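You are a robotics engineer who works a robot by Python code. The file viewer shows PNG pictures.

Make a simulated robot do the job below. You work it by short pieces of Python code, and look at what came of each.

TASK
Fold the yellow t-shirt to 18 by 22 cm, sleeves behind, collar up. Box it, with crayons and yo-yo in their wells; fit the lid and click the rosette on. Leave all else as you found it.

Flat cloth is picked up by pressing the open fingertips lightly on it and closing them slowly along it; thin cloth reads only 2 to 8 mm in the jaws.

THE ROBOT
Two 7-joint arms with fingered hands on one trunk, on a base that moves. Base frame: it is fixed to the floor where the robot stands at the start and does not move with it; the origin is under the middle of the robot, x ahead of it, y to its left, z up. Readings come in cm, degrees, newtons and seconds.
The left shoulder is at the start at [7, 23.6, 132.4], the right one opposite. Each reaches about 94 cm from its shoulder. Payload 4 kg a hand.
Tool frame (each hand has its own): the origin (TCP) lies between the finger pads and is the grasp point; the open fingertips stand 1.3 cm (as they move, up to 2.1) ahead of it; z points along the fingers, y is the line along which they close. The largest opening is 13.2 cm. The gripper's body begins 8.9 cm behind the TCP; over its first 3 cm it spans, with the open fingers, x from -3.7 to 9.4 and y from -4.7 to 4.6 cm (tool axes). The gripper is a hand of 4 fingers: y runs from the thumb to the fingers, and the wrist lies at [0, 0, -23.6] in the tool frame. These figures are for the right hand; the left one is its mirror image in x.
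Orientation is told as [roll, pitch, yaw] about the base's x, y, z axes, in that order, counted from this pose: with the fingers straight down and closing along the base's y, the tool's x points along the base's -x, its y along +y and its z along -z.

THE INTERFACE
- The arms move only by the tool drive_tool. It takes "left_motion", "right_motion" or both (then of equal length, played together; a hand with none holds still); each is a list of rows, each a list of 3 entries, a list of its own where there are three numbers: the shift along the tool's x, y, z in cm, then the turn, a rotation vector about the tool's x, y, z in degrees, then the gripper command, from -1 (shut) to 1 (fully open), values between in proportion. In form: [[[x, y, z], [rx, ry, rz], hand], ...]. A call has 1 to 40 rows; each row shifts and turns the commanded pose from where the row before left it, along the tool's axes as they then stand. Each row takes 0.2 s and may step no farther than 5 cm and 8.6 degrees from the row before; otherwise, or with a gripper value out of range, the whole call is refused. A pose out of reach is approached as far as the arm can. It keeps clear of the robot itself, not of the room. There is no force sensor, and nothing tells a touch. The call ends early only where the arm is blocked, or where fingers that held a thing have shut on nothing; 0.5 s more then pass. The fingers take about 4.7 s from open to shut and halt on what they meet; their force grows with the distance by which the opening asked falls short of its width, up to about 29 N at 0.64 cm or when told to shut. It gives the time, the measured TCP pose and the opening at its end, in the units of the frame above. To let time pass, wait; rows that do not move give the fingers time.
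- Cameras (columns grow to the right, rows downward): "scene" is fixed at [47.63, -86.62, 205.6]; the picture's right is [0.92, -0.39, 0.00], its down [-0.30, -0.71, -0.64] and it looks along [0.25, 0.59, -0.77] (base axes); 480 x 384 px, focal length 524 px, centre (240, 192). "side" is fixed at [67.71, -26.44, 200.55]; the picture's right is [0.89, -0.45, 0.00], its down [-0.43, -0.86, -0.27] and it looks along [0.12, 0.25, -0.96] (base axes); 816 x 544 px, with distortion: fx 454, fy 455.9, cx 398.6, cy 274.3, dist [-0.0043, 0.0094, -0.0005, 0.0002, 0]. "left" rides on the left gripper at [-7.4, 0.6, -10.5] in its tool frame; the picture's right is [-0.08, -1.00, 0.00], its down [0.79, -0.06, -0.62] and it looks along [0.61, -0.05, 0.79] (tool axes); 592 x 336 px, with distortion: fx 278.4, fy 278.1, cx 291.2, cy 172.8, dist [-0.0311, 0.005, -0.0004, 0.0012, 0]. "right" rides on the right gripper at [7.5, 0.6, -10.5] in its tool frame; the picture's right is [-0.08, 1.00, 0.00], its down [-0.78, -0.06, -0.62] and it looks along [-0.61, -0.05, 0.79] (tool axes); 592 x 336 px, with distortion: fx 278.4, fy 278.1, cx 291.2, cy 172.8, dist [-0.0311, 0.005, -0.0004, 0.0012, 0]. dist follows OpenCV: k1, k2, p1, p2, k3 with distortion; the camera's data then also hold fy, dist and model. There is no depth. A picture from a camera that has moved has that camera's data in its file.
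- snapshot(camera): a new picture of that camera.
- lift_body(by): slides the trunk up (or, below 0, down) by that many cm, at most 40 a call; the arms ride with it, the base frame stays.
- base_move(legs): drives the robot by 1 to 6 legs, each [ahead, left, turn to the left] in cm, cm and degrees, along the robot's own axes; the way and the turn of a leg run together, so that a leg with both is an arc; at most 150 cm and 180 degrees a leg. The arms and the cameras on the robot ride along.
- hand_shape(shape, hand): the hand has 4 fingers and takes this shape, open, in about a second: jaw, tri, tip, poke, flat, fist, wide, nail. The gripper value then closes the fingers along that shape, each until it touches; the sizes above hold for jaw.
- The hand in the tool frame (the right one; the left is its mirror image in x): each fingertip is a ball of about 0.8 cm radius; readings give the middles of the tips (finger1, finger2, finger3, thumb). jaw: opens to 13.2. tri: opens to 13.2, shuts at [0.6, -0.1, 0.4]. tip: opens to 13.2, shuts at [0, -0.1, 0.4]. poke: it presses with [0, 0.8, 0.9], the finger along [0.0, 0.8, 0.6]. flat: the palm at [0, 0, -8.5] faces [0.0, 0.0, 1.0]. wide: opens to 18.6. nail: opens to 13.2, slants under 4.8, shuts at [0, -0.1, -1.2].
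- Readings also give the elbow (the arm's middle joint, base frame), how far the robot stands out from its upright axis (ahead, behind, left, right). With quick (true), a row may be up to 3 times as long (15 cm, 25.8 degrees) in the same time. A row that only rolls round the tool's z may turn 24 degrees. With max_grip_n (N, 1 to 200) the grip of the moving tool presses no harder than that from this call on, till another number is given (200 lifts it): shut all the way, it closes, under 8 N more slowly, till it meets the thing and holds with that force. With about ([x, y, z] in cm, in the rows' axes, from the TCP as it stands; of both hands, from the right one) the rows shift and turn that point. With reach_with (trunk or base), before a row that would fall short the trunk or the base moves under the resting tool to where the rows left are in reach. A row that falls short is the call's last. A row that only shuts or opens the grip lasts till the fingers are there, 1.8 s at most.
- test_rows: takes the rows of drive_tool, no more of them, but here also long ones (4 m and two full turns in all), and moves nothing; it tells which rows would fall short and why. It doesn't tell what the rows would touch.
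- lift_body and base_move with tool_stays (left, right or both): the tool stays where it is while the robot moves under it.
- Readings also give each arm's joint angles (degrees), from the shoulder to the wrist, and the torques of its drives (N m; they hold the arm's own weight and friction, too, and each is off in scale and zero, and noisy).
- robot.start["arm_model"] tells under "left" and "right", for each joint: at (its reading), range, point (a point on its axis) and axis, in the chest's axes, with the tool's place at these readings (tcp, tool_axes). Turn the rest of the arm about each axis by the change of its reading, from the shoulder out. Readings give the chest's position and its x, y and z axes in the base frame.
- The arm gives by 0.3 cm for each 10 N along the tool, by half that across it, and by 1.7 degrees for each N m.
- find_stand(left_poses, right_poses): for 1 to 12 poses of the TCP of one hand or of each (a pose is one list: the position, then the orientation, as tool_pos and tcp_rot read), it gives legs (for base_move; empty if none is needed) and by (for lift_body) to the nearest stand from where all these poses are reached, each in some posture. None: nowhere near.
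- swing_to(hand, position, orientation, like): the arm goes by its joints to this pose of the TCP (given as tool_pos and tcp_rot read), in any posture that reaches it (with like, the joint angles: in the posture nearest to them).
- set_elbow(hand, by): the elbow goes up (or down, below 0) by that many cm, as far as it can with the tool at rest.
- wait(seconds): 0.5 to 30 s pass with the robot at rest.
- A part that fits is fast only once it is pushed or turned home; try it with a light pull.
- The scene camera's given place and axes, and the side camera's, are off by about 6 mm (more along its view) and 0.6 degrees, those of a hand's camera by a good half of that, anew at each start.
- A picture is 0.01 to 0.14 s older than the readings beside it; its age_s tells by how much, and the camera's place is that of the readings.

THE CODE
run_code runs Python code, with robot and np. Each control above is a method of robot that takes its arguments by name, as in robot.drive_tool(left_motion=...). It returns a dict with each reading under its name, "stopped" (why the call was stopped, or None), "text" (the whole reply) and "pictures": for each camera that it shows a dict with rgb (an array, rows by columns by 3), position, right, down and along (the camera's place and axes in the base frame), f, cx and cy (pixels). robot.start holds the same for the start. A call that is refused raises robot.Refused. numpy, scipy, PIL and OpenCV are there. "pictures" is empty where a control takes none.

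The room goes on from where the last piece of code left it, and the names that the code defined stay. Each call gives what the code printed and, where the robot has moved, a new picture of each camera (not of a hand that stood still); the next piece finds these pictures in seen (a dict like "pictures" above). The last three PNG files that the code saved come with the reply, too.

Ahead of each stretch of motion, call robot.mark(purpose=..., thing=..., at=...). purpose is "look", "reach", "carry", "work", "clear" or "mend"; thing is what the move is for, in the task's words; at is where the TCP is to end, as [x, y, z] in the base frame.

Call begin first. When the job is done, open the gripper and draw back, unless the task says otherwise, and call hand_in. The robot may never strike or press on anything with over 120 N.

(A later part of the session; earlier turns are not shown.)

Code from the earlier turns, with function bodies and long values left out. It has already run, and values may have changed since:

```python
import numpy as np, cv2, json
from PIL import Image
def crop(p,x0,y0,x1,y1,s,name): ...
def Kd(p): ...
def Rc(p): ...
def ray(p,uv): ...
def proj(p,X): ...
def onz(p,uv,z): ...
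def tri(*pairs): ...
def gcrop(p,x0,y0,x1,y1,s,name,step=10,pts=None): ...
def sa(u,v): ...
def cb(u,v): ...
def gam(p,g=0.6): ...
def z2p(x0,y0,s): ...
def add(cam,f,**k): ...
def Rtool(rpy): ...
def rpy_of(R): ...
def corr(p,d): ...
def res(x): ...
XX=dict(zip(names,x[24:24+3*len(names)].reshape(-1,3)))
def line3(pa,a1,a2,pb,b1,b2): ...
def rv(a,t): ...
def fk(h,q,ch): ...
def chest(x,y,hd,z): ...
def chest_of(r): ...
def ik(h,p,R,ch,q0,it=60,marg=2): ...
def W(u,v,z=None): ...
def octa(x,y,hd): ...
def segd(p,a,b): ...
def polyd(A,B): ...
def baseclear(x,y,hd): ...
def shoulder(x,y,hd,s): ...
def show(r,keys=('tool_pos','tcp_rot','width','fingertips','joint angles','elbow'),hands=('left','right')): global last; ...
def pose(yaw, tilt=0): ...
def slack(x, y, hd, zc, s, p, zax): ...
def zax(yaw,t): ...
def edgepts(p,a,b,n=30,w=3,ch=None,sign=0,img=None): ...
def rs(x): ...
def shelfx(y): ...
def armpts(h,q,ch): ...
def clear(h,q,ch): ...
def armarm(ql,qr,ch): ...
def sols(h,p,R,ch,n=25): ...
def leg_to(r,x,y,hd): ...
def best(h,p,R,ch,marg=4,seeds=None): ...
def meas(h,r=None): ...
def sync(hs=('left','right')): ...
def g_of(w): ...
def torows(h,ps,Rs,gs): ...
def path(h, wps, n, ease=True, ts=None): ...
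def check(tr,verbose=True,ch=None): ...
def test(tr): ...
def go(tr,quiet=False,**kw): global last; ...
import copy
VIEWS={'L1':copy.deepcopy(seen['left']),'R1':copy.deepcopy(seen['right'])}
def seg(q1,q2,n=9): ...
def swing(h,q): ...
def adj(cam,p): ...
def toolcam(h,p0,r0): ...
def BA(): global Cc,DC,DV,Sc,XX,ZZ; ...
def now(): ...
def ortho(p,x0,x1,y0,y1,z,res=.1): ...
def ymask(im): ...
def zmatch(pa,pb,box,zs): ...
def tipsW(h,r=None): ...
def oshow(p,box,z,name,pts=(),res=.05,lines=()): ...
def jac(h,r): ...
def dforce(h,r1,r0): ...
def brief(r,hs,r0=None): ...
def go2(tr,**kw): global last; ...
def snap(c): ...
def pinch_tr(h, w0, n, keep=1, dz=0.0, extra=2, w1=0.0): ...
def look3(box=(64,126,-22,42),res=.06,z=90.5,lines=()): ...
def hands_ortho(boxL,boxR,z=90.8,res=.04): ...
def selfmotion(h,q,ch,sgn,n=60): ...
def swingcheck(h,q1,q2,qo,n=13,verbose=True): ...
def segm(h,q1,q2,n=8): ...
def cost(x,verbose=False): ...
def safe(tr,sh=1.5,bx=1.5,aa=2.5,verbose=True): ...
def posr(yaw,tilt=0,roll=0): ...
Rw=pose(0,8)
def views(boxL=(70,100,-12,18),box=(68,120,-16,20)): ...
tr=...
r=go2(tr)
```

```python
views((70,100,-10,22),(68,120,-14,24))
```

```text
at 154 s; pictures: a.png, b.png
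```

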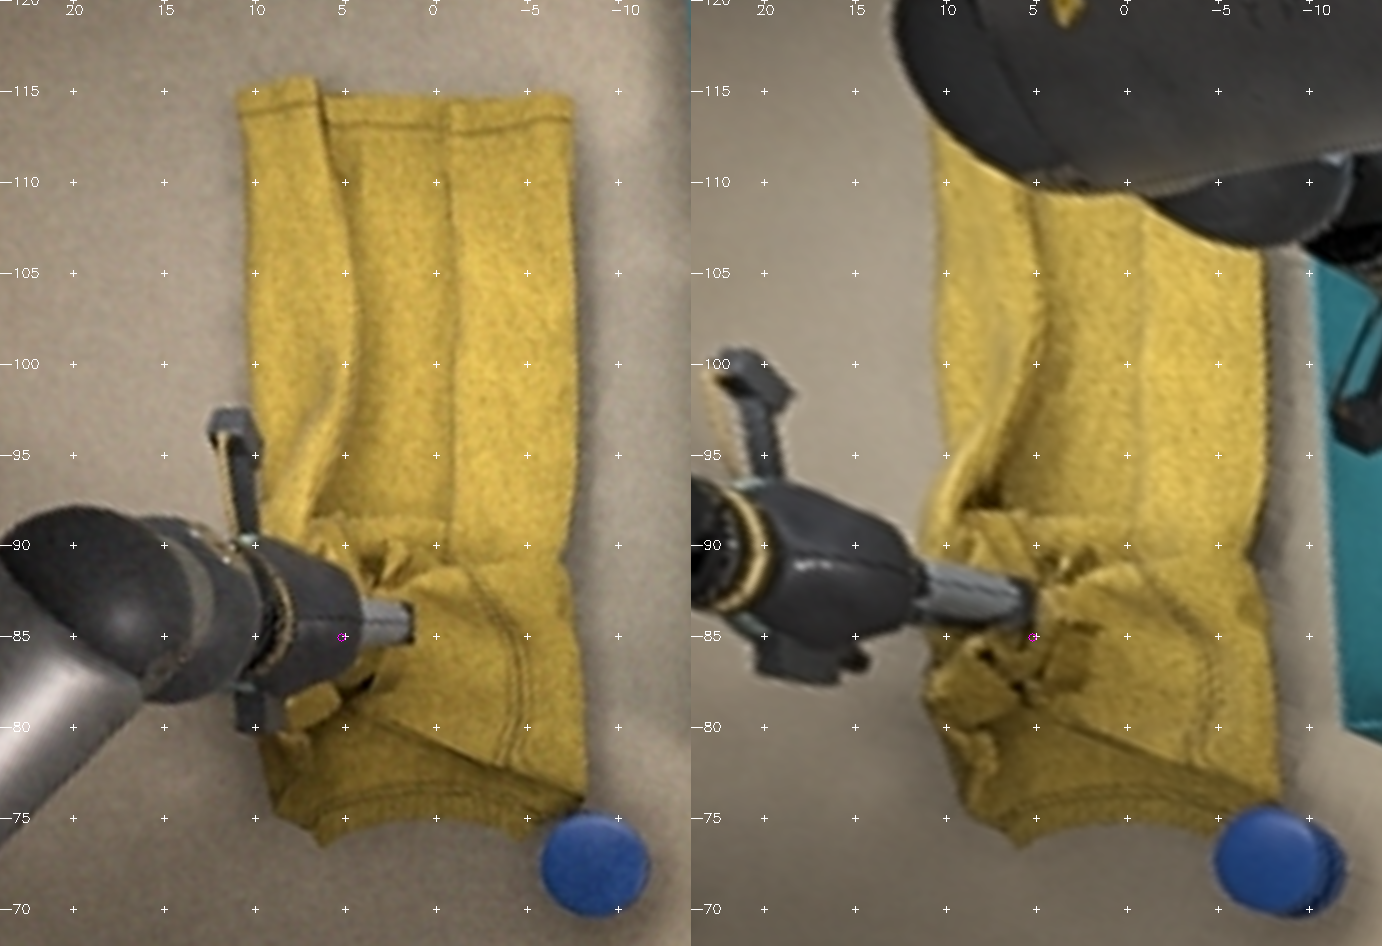

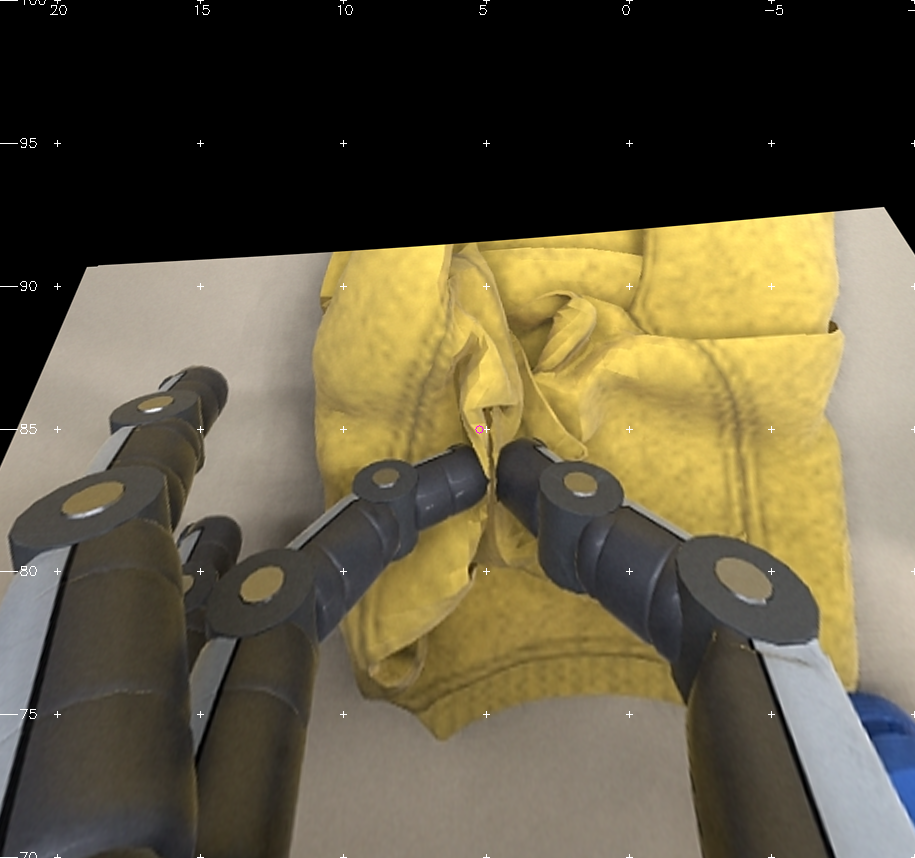

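```python
robot.mark(purpose='clear',thing='yellow t-shirt',at=[85,3,97.5])
tr={'left':path('left',[([85,4.6,93.7],Rw,0),([85,4.4,93.7],Rw,2.6),([85,3.6,97.5],Rw,3.0)],12,ts=[.2,.6,1],ease=False)}
r=go2(tr);brief(r,['left'])
```

```text
left cmdz 97.50 d [ 0.02 -0.13  0.06] w 2.81 f2 [0.04 2.18 0.49] th [-0.01 -2.36  0.37] tipz [97.07 97.2 ] F
at 157 s; pictures: scene, left, side
```

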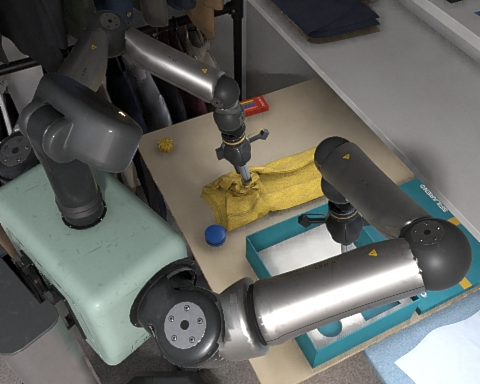

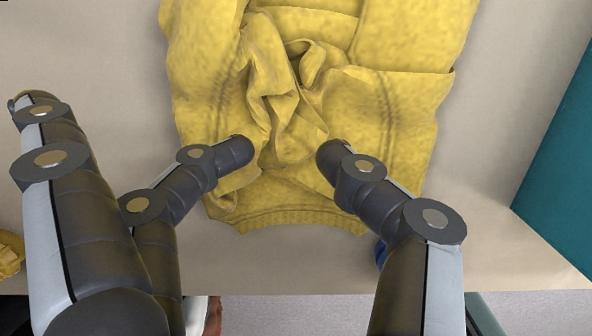

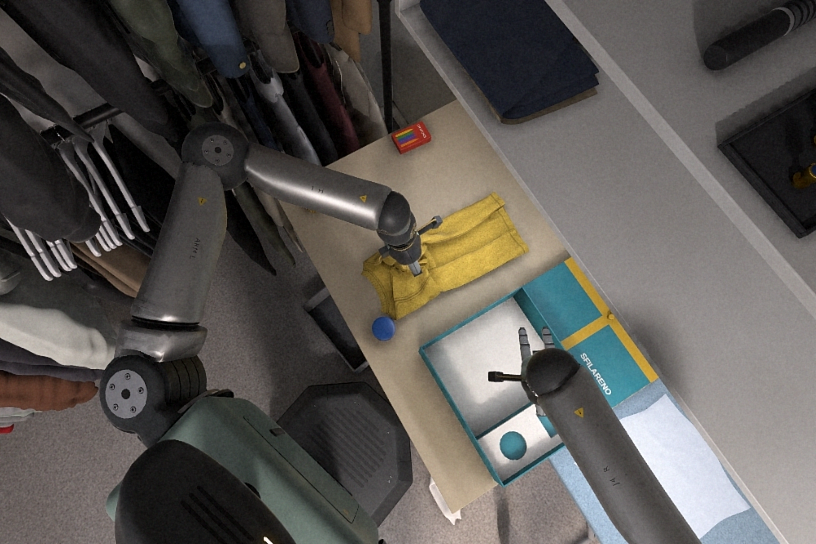

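```python
views((70,100,-10,22),(68,120,-14,24));gcrop(seen['left'],130,0,470,260,3.5,'c.png');VIEWS['L12']=copy.deepcopy(seen['left'])
```

```text
at 157 s; pictures: a.png, b.png, c.png
```

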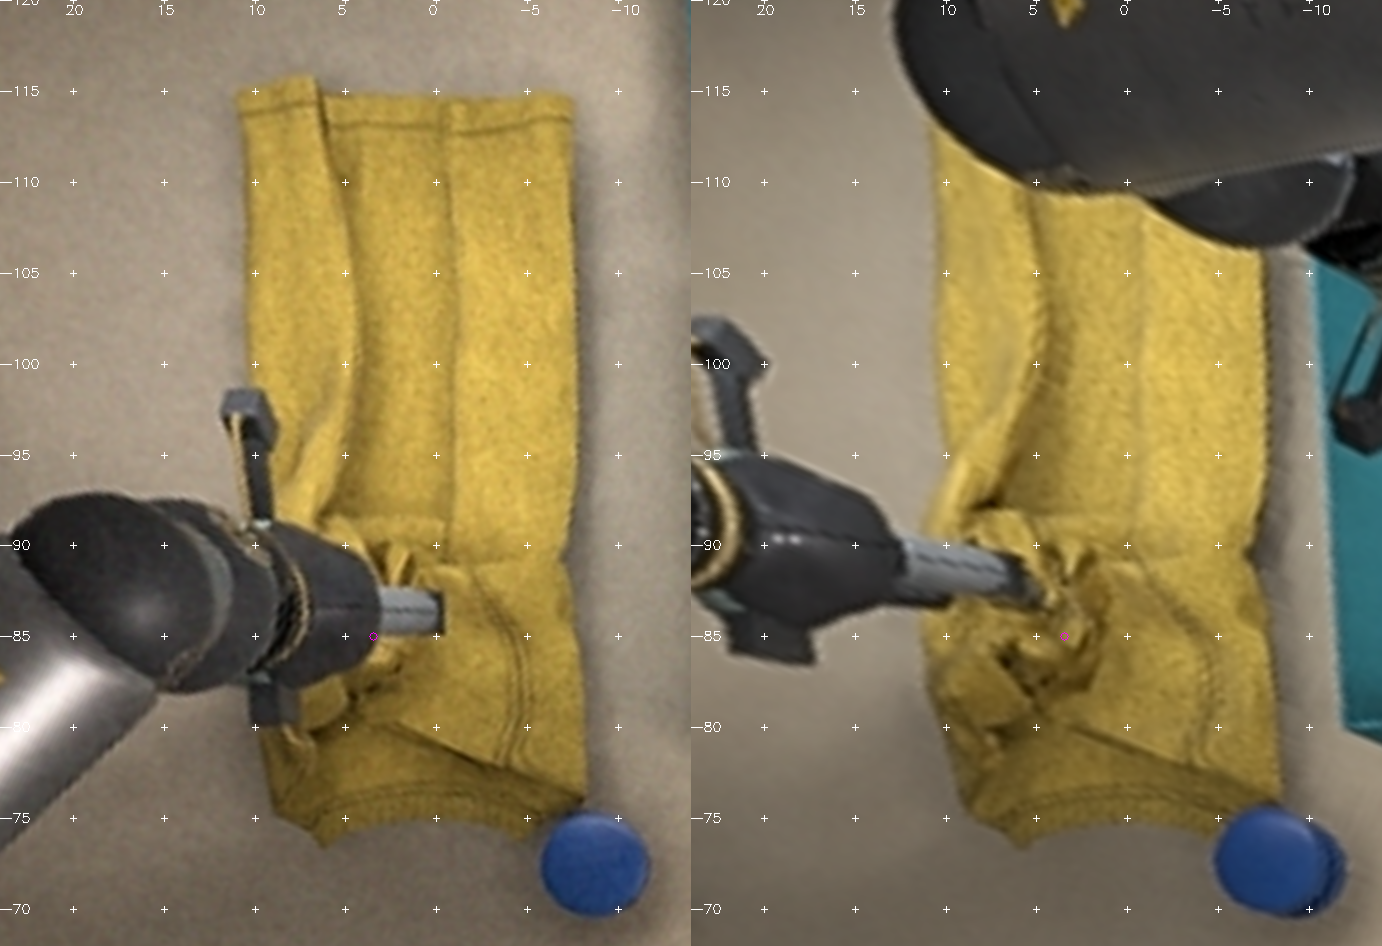

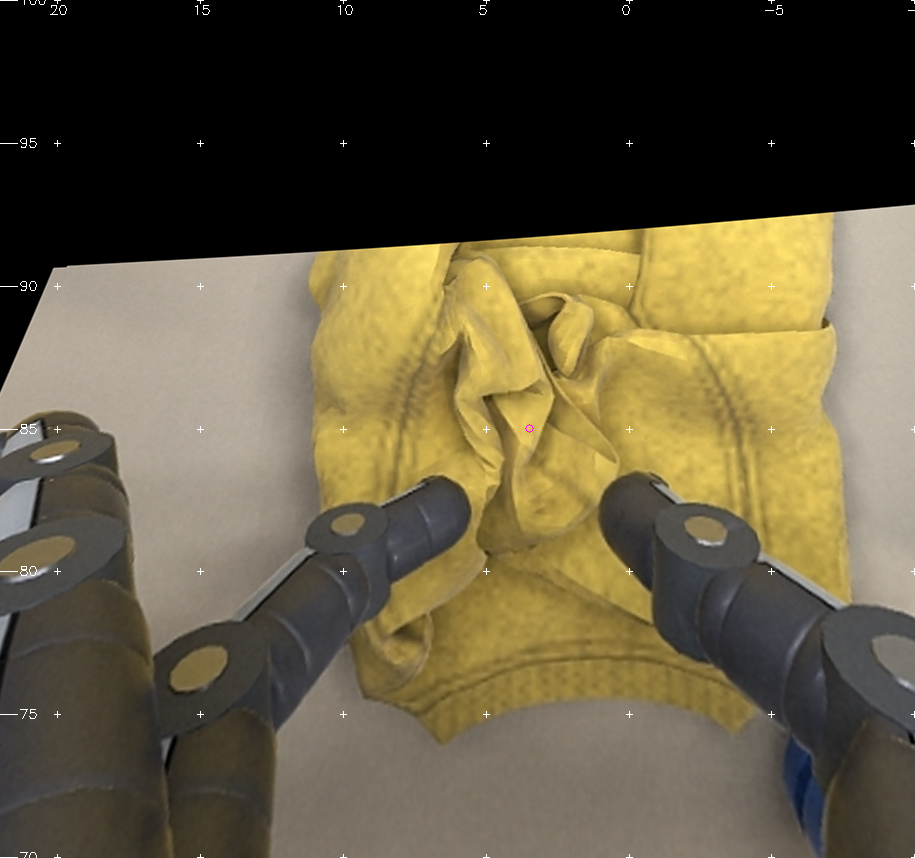

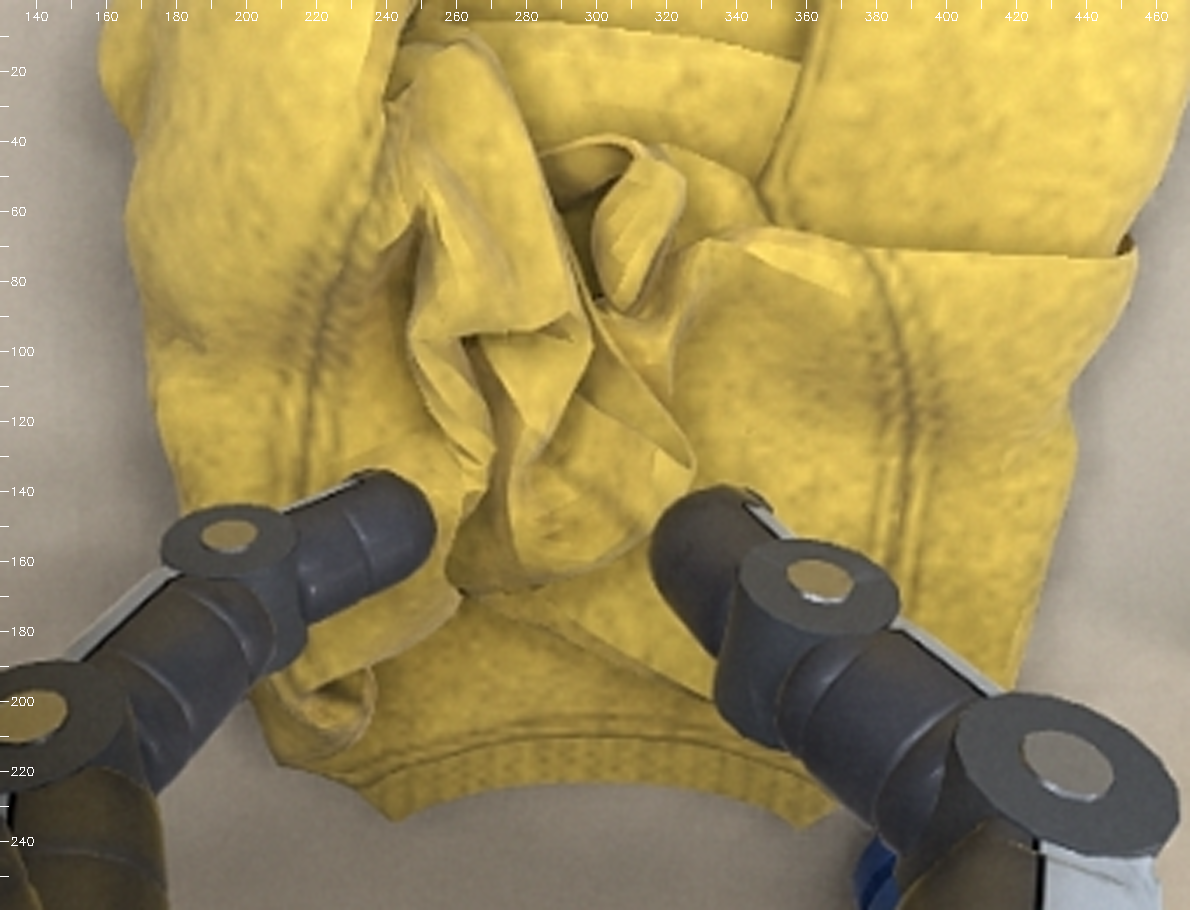

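```python
pw=np.array([84.2,2.0,92.8])
robot.mark(purpose='mend',thing='yellow t-shirt',at=[84,-2.5,93.5])
tr={'left':path('left',[(pw+[0,0,2.2],Rw,2.5),(pw,Rw,2.5)],6)}
r0=last;go2(tr);brief(last,['left'],r0)
r=go2({'left':pinch_tr('left',2.5,6,0,extra=3)});brief(r,['left'],r0)
```

```text
left cmdz 92.80 d [-0.03 -0.11  0.04] w 2.44 f2 [0.   1.99 0.47] th [ 0.02 -2.24  0.4 ] tipz [92.38 92.44] F [ 0.  1. -0.]
left cmdz 92.80 d [-0.01 -0.06  0.  ] w 0.7 f2 [0.01 0.46 0.19] th [ 0.02 -1.25  0.35] tipz [92.61 92.45] F [-0.  1.  2.]
at 162 s; pictures: scene, left, side
```

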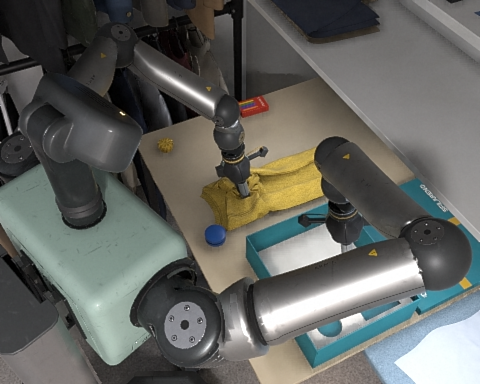

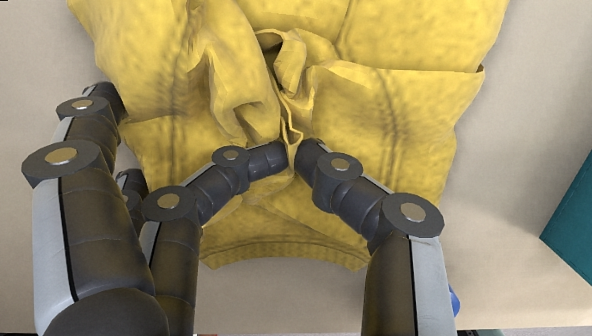

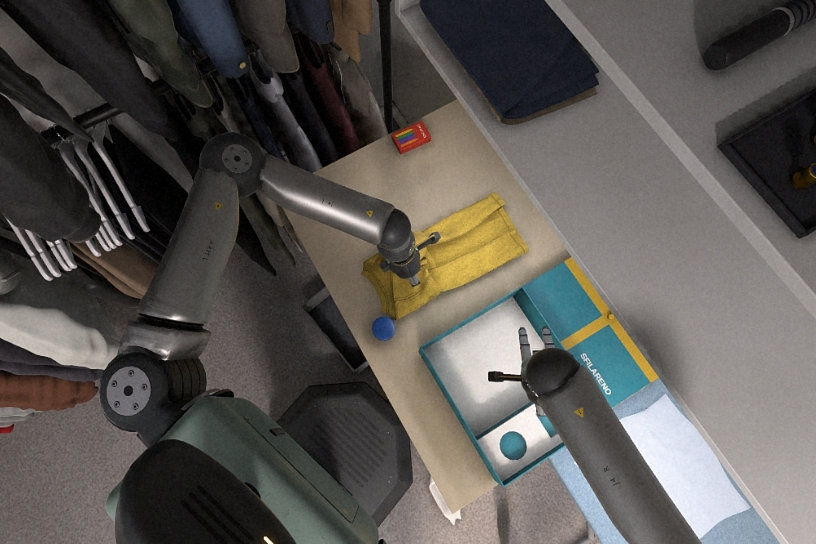

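```python
tr={'left':path('left',[([84.1,1,94],Rw),([83.9,-2.4,93.9],Rw)],8)}
r=go2(tr);brief(r,['left'])
```

```text
left cmdz 93.90 d [ 0.02 -0.18  0.07] w 0.7 f2 [0.01 0.46 0.19] th [ 0.02 -1.25  0.35] tipz [93.78 93.62] F
at 167 s; pictures: scene, left, side
```

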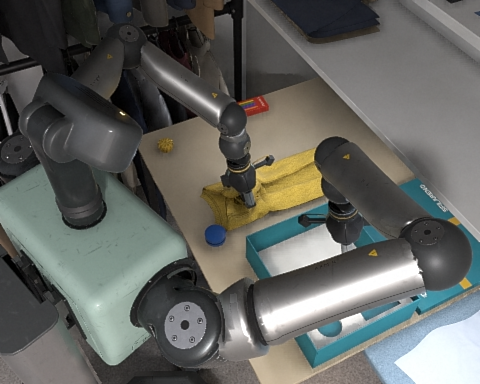

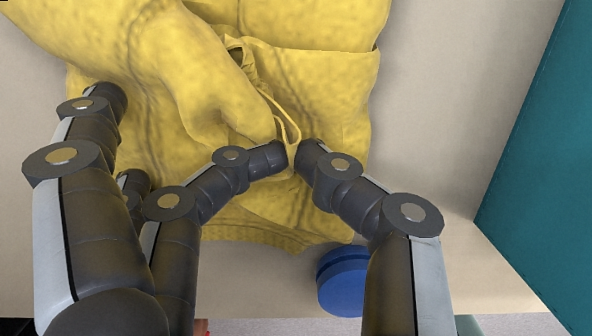

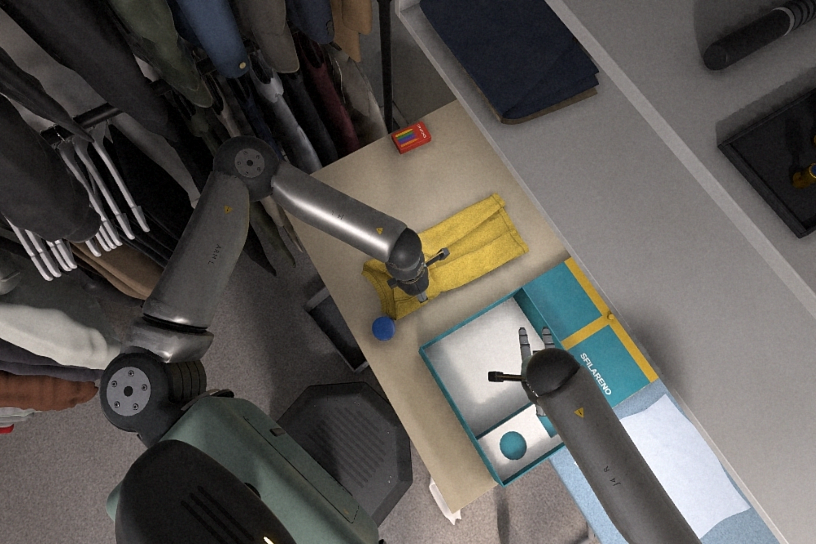

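```python
views((70,100,-12,18),(68,120,-14,24))
```

```text
at 167 s; pictures: a.png, b.png
```

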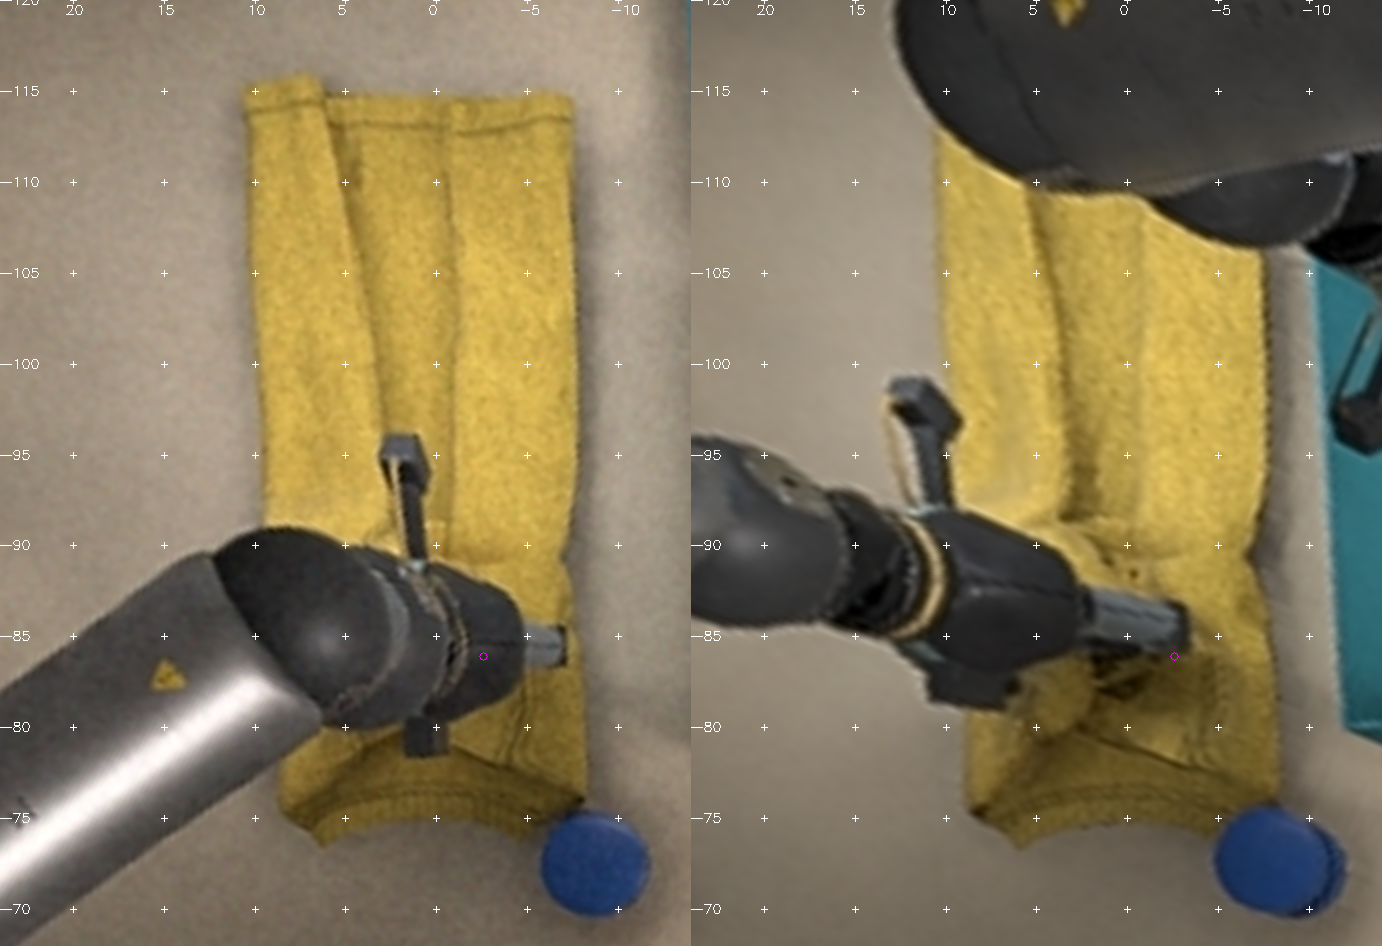

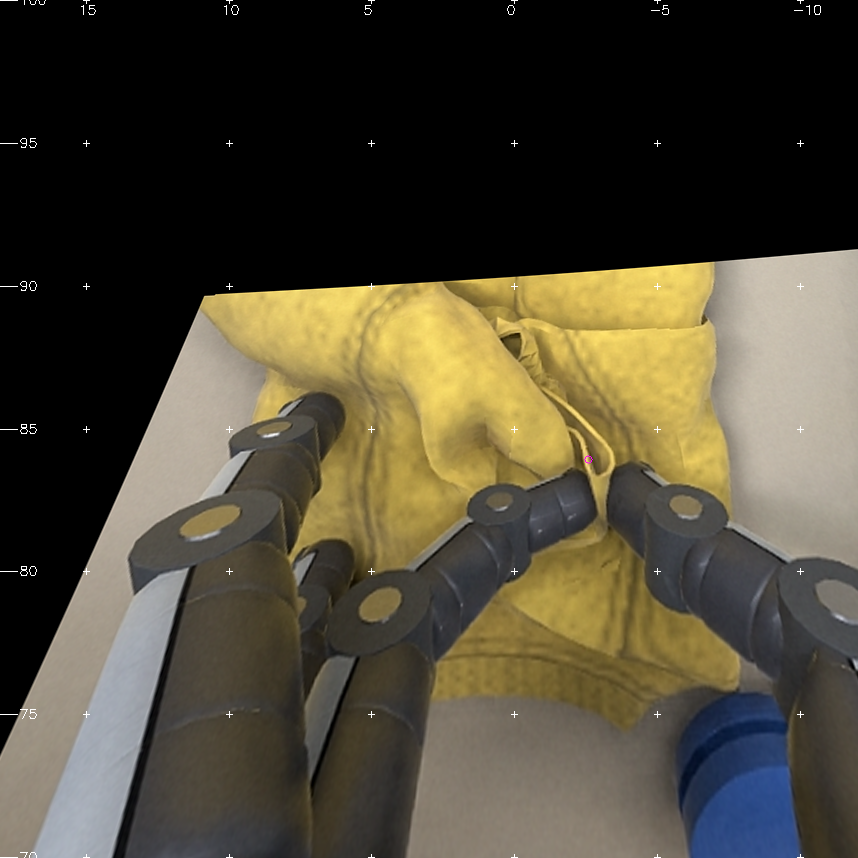

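```python
tr={'left':path('left',[([84,-1.9,93.3],Rw,0),([84,-1.9,93.3],Rw,2.6),([83.5,-1,97.5],Rw,3.5),([80,7,101.5],pose(35,3),6),([77,14,102],pose(80,0),8)],28,ts=[.08,.27,.42,.7,1],ease=False),
    'right':path('right',[([93,-33,107],pose(-15,10)),([86,-24,106.5],pose(25,5)),([77,-12,104],pose(80,0),8)],28,ts=[.15,.55,1])}
robot.mark(purpose='reach',thing='yellow t-shirt',at=[77,6.5,91.5])
if safe(tr):
    r=go2(tr);show(r,keys=('tool_pos','tcp_rot','joint angles','elbow'));now()
    r=robot.hand_shape(shape='jaw',hand='right');r=robot.hand_shape(shape='jaw',hand='left');last=r;GR={'left':1.,'right':1.}
```

```text
left err 0.0 shelf,box [18.8 11.2] ymax 28.2 qend [ 109.   46. -117.  101.  -75.   10.  -70.] step 1.4 6.0
right err 0.0 shelf,box [ 9.4 12.5] ymax -7.3 qend [ 114.    2. -112.  105.  -64.   18.   45.] step 1.4 5.0
arm-arm 16.3 | every row is in reach | OK
t 173.7 stopped None base [39.1, -32.8, 22.4] chest [39.62, -32.44, 132.94]
left tool_pos=[76.93, 13.95, 102.0] tcp_rot=[-0.1, 0.0, 80.0] joint angles=[111.4, 46.3, -119.8, 103.1, -72.9, 10.9, -68.0] elbow=[50.5, 22.6, 140.99]
right tool_pos=[77.01, -12.07, 103.95] tcp_rot=[-0.1, -0.3, 80.0] joint angles=[117.5, 1.3, -115.3, 107.1, -58.6, 18.9, 47.7] elbow=[83.0, -37.8, 147.8]
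{'left': [21.1, 29.6, 28.3], 'right': [20.2, 12.7, -7.5]} arm-arm 16.7
at 175 s; pictures: scene, right, left, side
```

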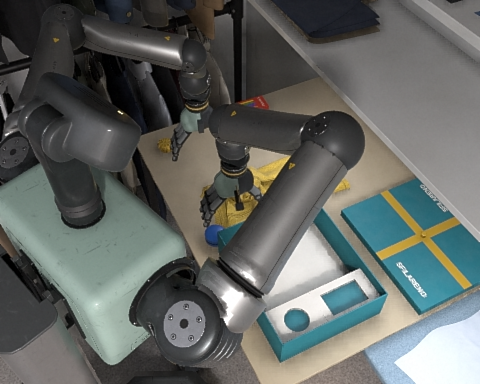

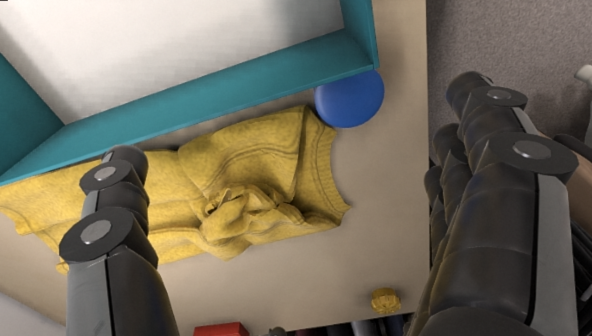

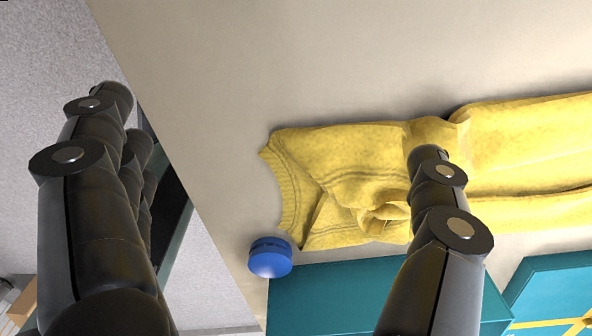

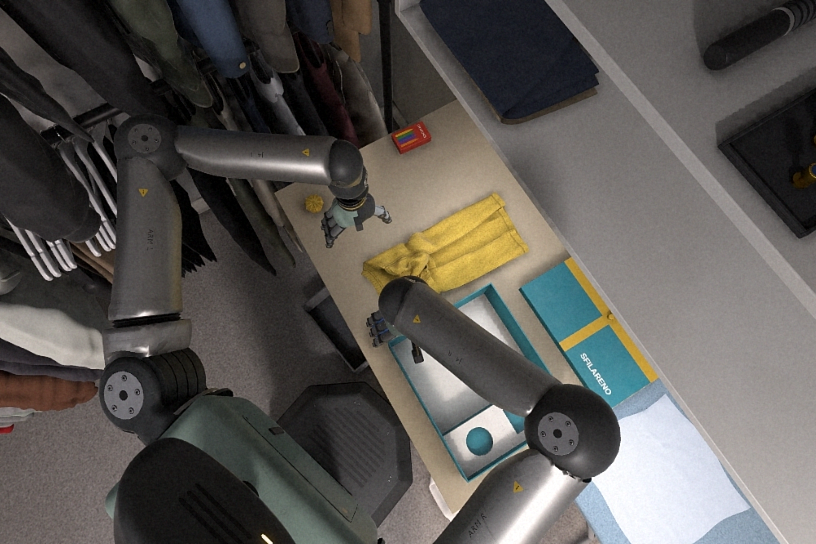

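```python
a=oshow(adj('side',seen['side']),(64,120,-18,22),90.7,None,[],.055)
b=oshow(adj('left',seen['left']),(64,98,-16,18),90.8,None,[],.0334)
c=oshow(adj('right',seen['right']),(64,98,-16,18),90.8,'b.png',[],.0334)
Image.fromarray(a).save('a.png');Image.fromarray(b).save('c.png')
```

```text
at 175 s; pictures: b.png, a.png, c.png
```

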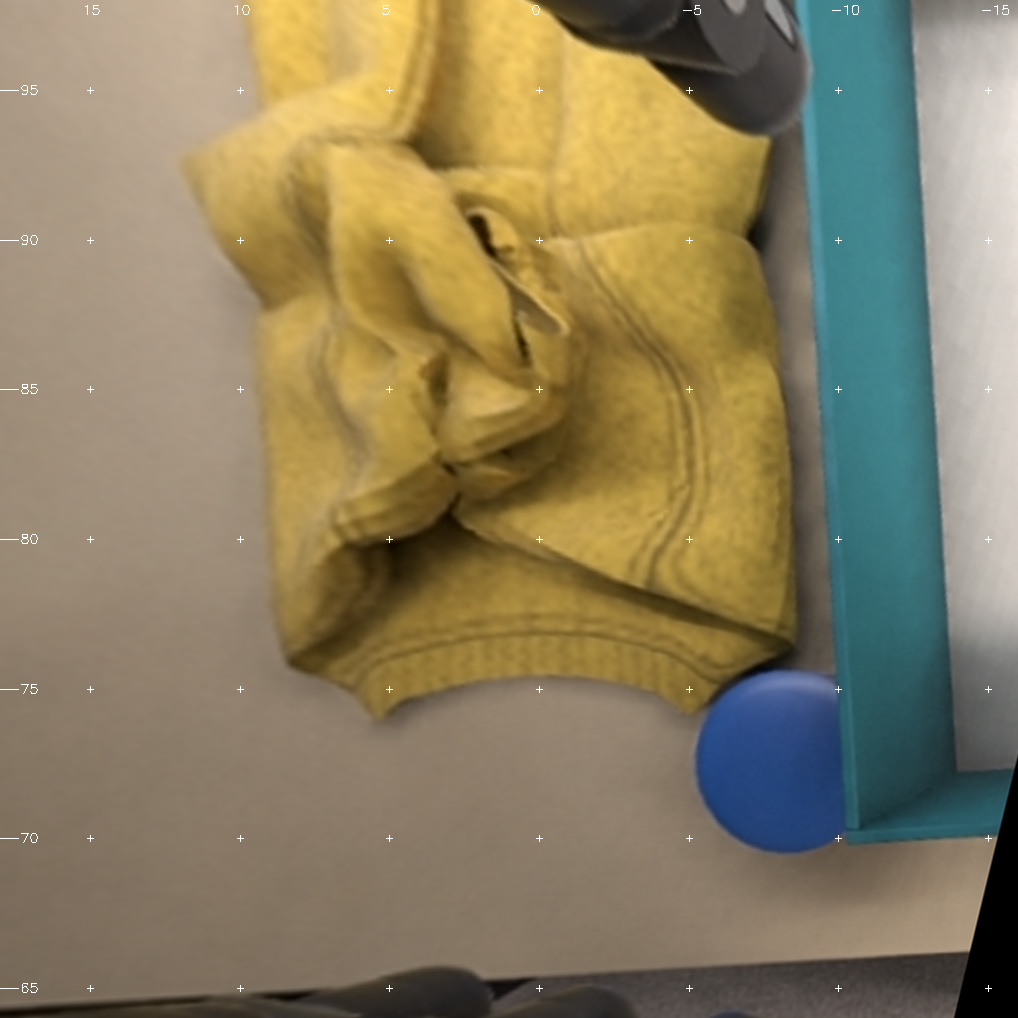

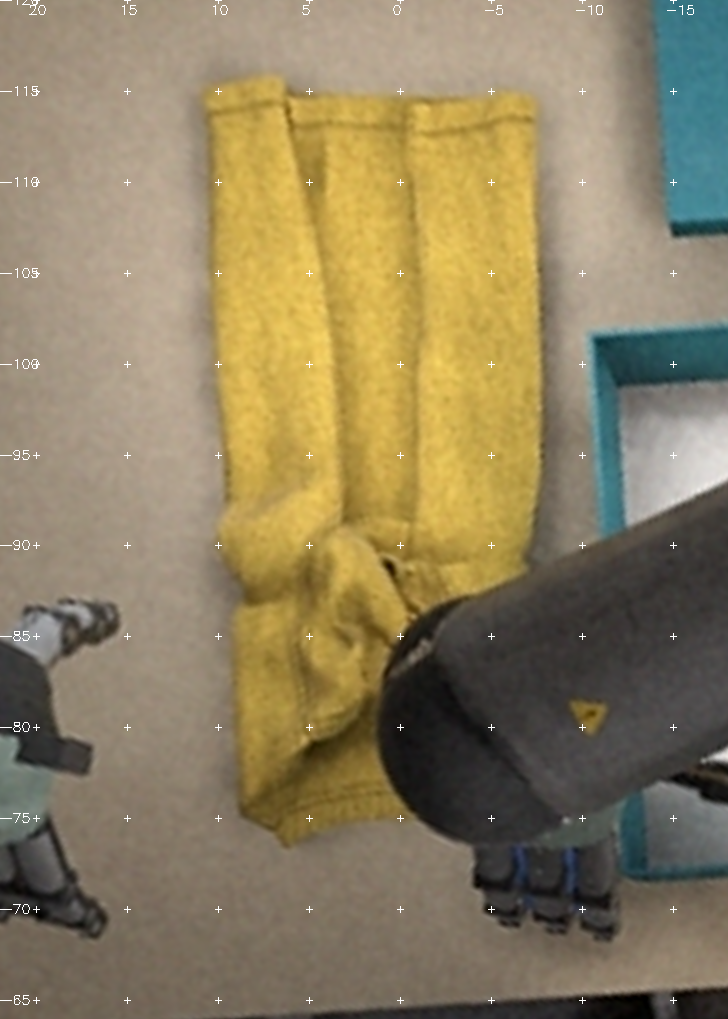

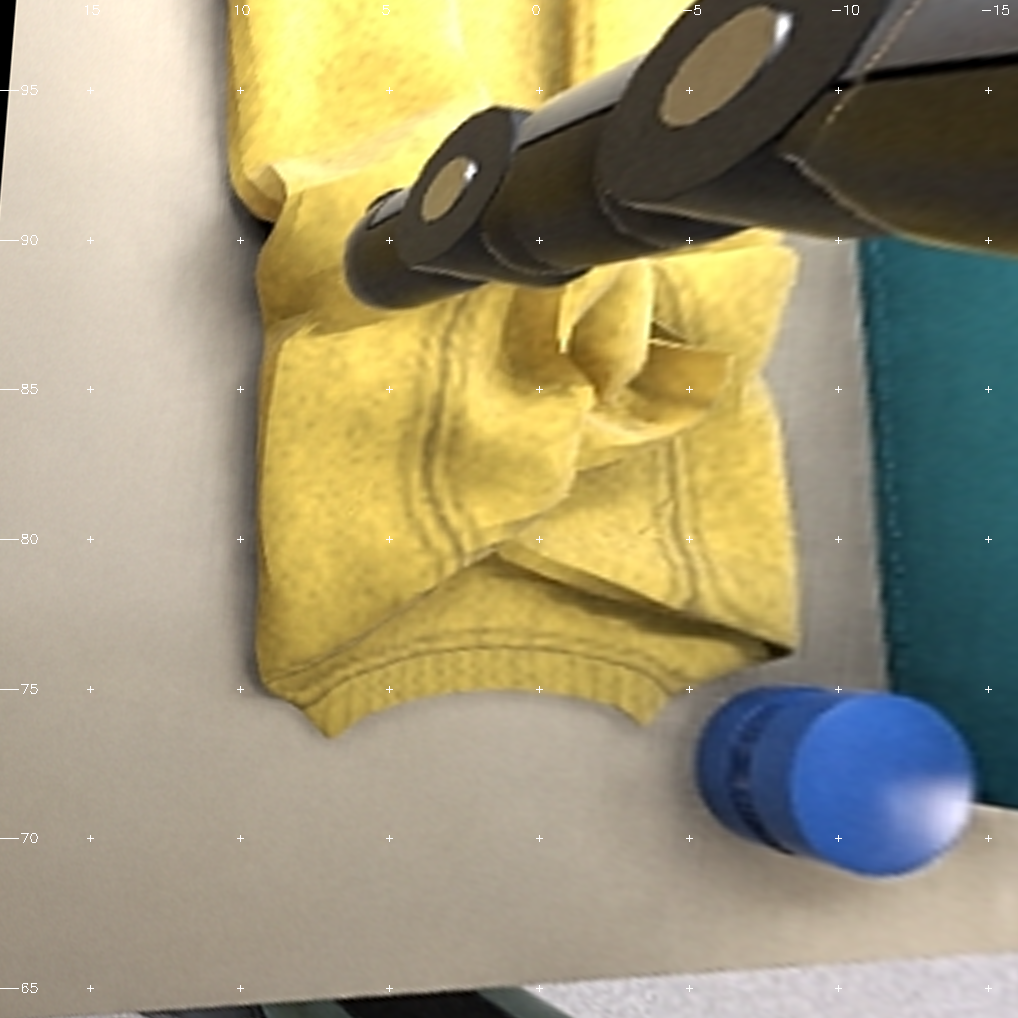

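```python
print('lowest fingertip on the last right path',min((p+R@np.array(v))[2] for p,R in zip(*tr['right'][:2]) for v in([0,4.9,.5],[0,-5,.4],[2.3,10.3,-1.3],[-2.3,10.3,-1.3])))
sc=adj('side',snap('side'));cc=adj('scene',snap('scene'))
a=oshow(sc,(64,112,-54,-6),99.45,None,[XX[k] for k in('bFL','bBL','bBR','bFR')],.07);b=oshow(cc,(64,112,-54,-6),99.45,None,[],.07)
Image.fromarray(np.hstack([a,b])).save('a.png')
oshow(adj('right',seen['right']),(66,104,-26,-6),99.45,'b.png',[],.04)
print(last['left_tool_pos'],last['right_tool_pos'],last['right_fingertips'],last['robot x, y, heading'])
```

```text
lowest fingertip on the last right path 103.50000000000001
[76.93, 13.95, 102.0] [77.01, -12.11, 103.97] [[2.28, 7.33, 0.54], [-0.03, 7.43, 0.52], [-2.29, 7.49, 0.45], [-0.09, -7.6, 0.4]] [39.1, -32.8, 22.4]
at 175 s; pictures: a.png, b.png
```

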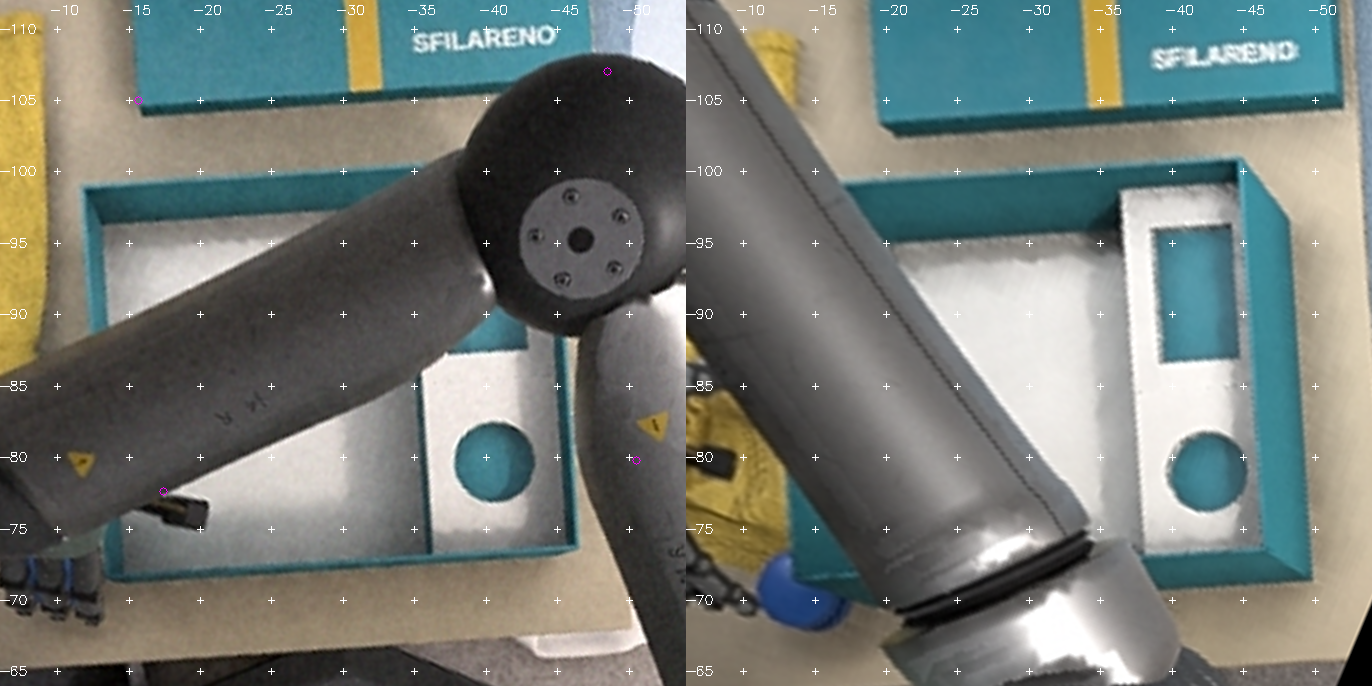

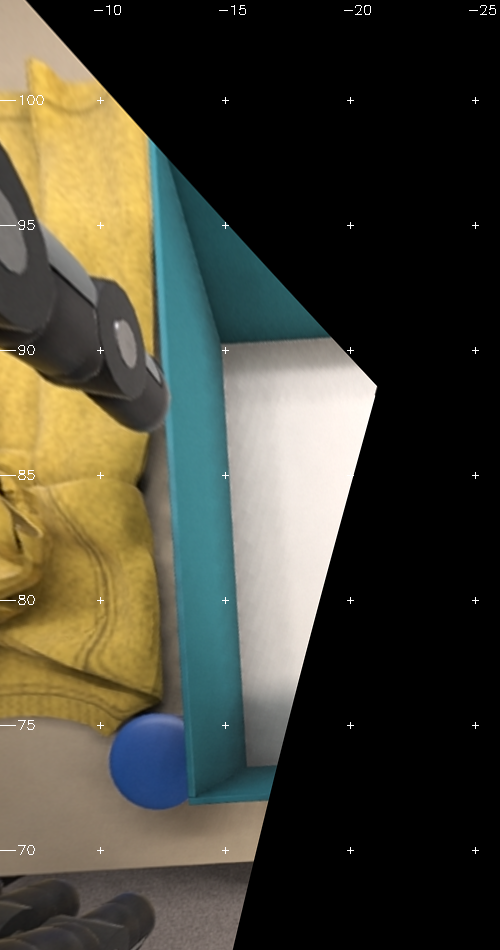

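```python
BOXC=np.array([86.2,-29.05,99.45])
Rn=posr(90,0,5);print('finger,thumb z',(Rn@np.array([[0,7.4,.5],[0,-7.6,.4]]).T)[2])
fz=(Rn@[0,7.4,.5]);tn=lambda x,z:np.array([x-fz[0],-7.1,z-fz[2]])
RL=pose(90,-6)@rv([1,0,0],np.radians(-1));RR=pose(90,-1)@rv([1,0,0],np.radians(-1))
print('z axes',RL[:,2],RR[:,2],'cams',RL@[-7.4,.6,-10.5],RR@[7.5,.6,-10.5])
pL=np.array([74.3+2.9,6.6,94.0]);pR=np.array([75.2+2.9,-5.9,94.0])
tr={'right':path('right',[(tn(76.9,97),Rn),(tn(76.7,92.3),Rn),(tn(72.7,92.15),Rn),(tn(73.6,95.3),Rn,11),(pR+[.5,0,1.4],RR,4.2),(pR,RR,4.2)],30,ts=[.2,.33,.53,.63,.92,1],ease=False),
    'left':path('left',[([77,11,99],RL,8),(pL+[0,1,2],RL,4.2),(pL,RL,4.2)],30,ts=[.4,.8,1])}
safe(tr,bx=-.5)
```

```text
finger,thumb z [-1.14  0.26]
z axes [-0.02 -0.1  -0.99] [-0.02 -0.02 -1.  ] cams [-0.42  8.46  9.68] [-0.42 -7.32 10.64]
left err 0.0 shelf,box [20.4 17. ] ymax 28.3 qend [  99.   41. -118.  102.  -64.    8.  -53.] step 0.5 1.2
right err 0.0 shelf,box [17.7  1.8] ymax -1.0 qend [ 105.  -12. -125.   85.  -53.   19.   31.] step 2.4 2.9
arm-arm 4.2 | every row is in reach | OK
at 175 s; pictures: scene, side
```

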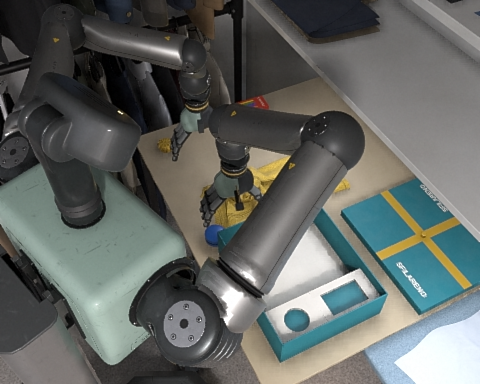

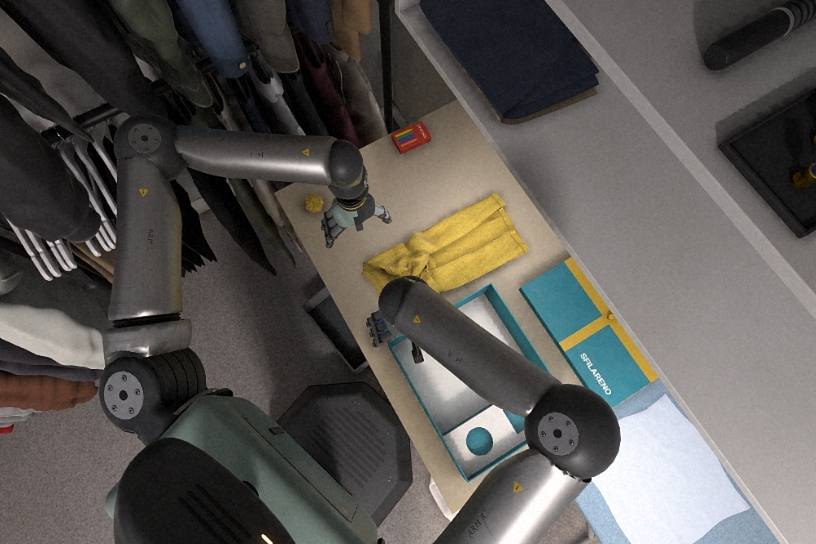

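```python
robot.mark(purpose='reach',thing='yellow t-shirt',at=[78.1,-5.9,91.6])
r=go2(tr);show(r,keys=('tool_pos','tcp_rot','width','fingertips'));now()
```

```text
t 182.0 stopped None base [39.1, -32.8, 22.4] chest [39.65, -32.41, 132.97]
left tool_pos=[77.18, 6.51, 93.96] tcp_rot=[1.1, 6.0, 89.9] width=4.22 fingertips=[[-2.26, 2.91, 0.54], [-0.01, 2.79, 0.51], [2.32, 2.92, 0.49], [-0.02, -3.14, 0.43]]
right tool_pos=[78.18, -6.04, 94.01] tcp_rot=[1.1, 1.0, 89.9] width=4.11 fingertips=[[2.36, 2.96, 0.63], [-0.01, 2.88, 0.62], [-2.29, 2.94, 0.48], [-0.05, -3.07, 0.38]]
{'left': [21.1, 16.8, 27.4], 'right': [17.0, 2.9, -1.3]} arm-arm 4.3
at 182 s; pictures: scene, right, left, side
```

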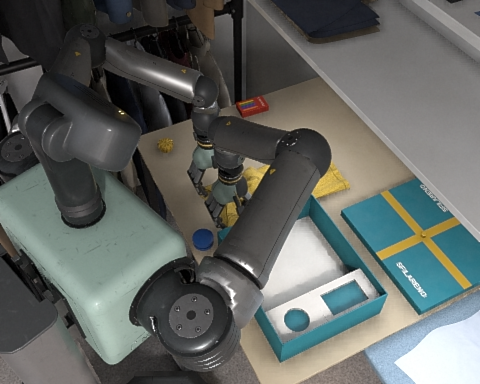

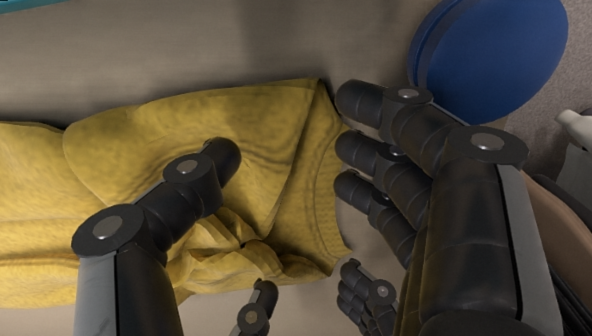

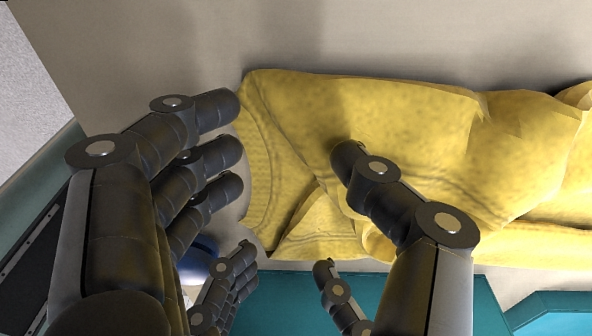

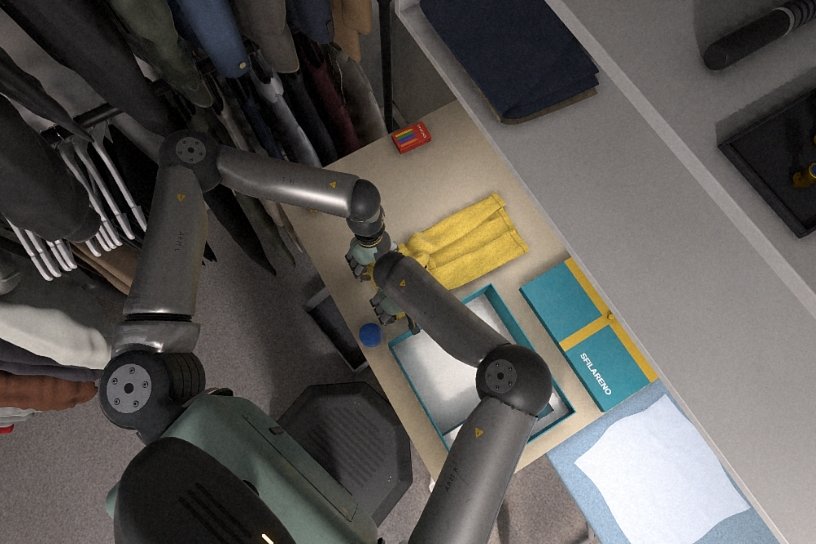

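```python
a=oshow(adj('left',seen['left']),(64,90,-12,14),90.8,None,tipsW('left'),.037)
b=oshow(adj('right',seen['right']),(64,90,-14,12),90.8,None,tipsW('right'),.037)
Image.fromarray(np.hstack([a,b])).save('a.png')
```

```text
at 182 s; pictures: a.png
```

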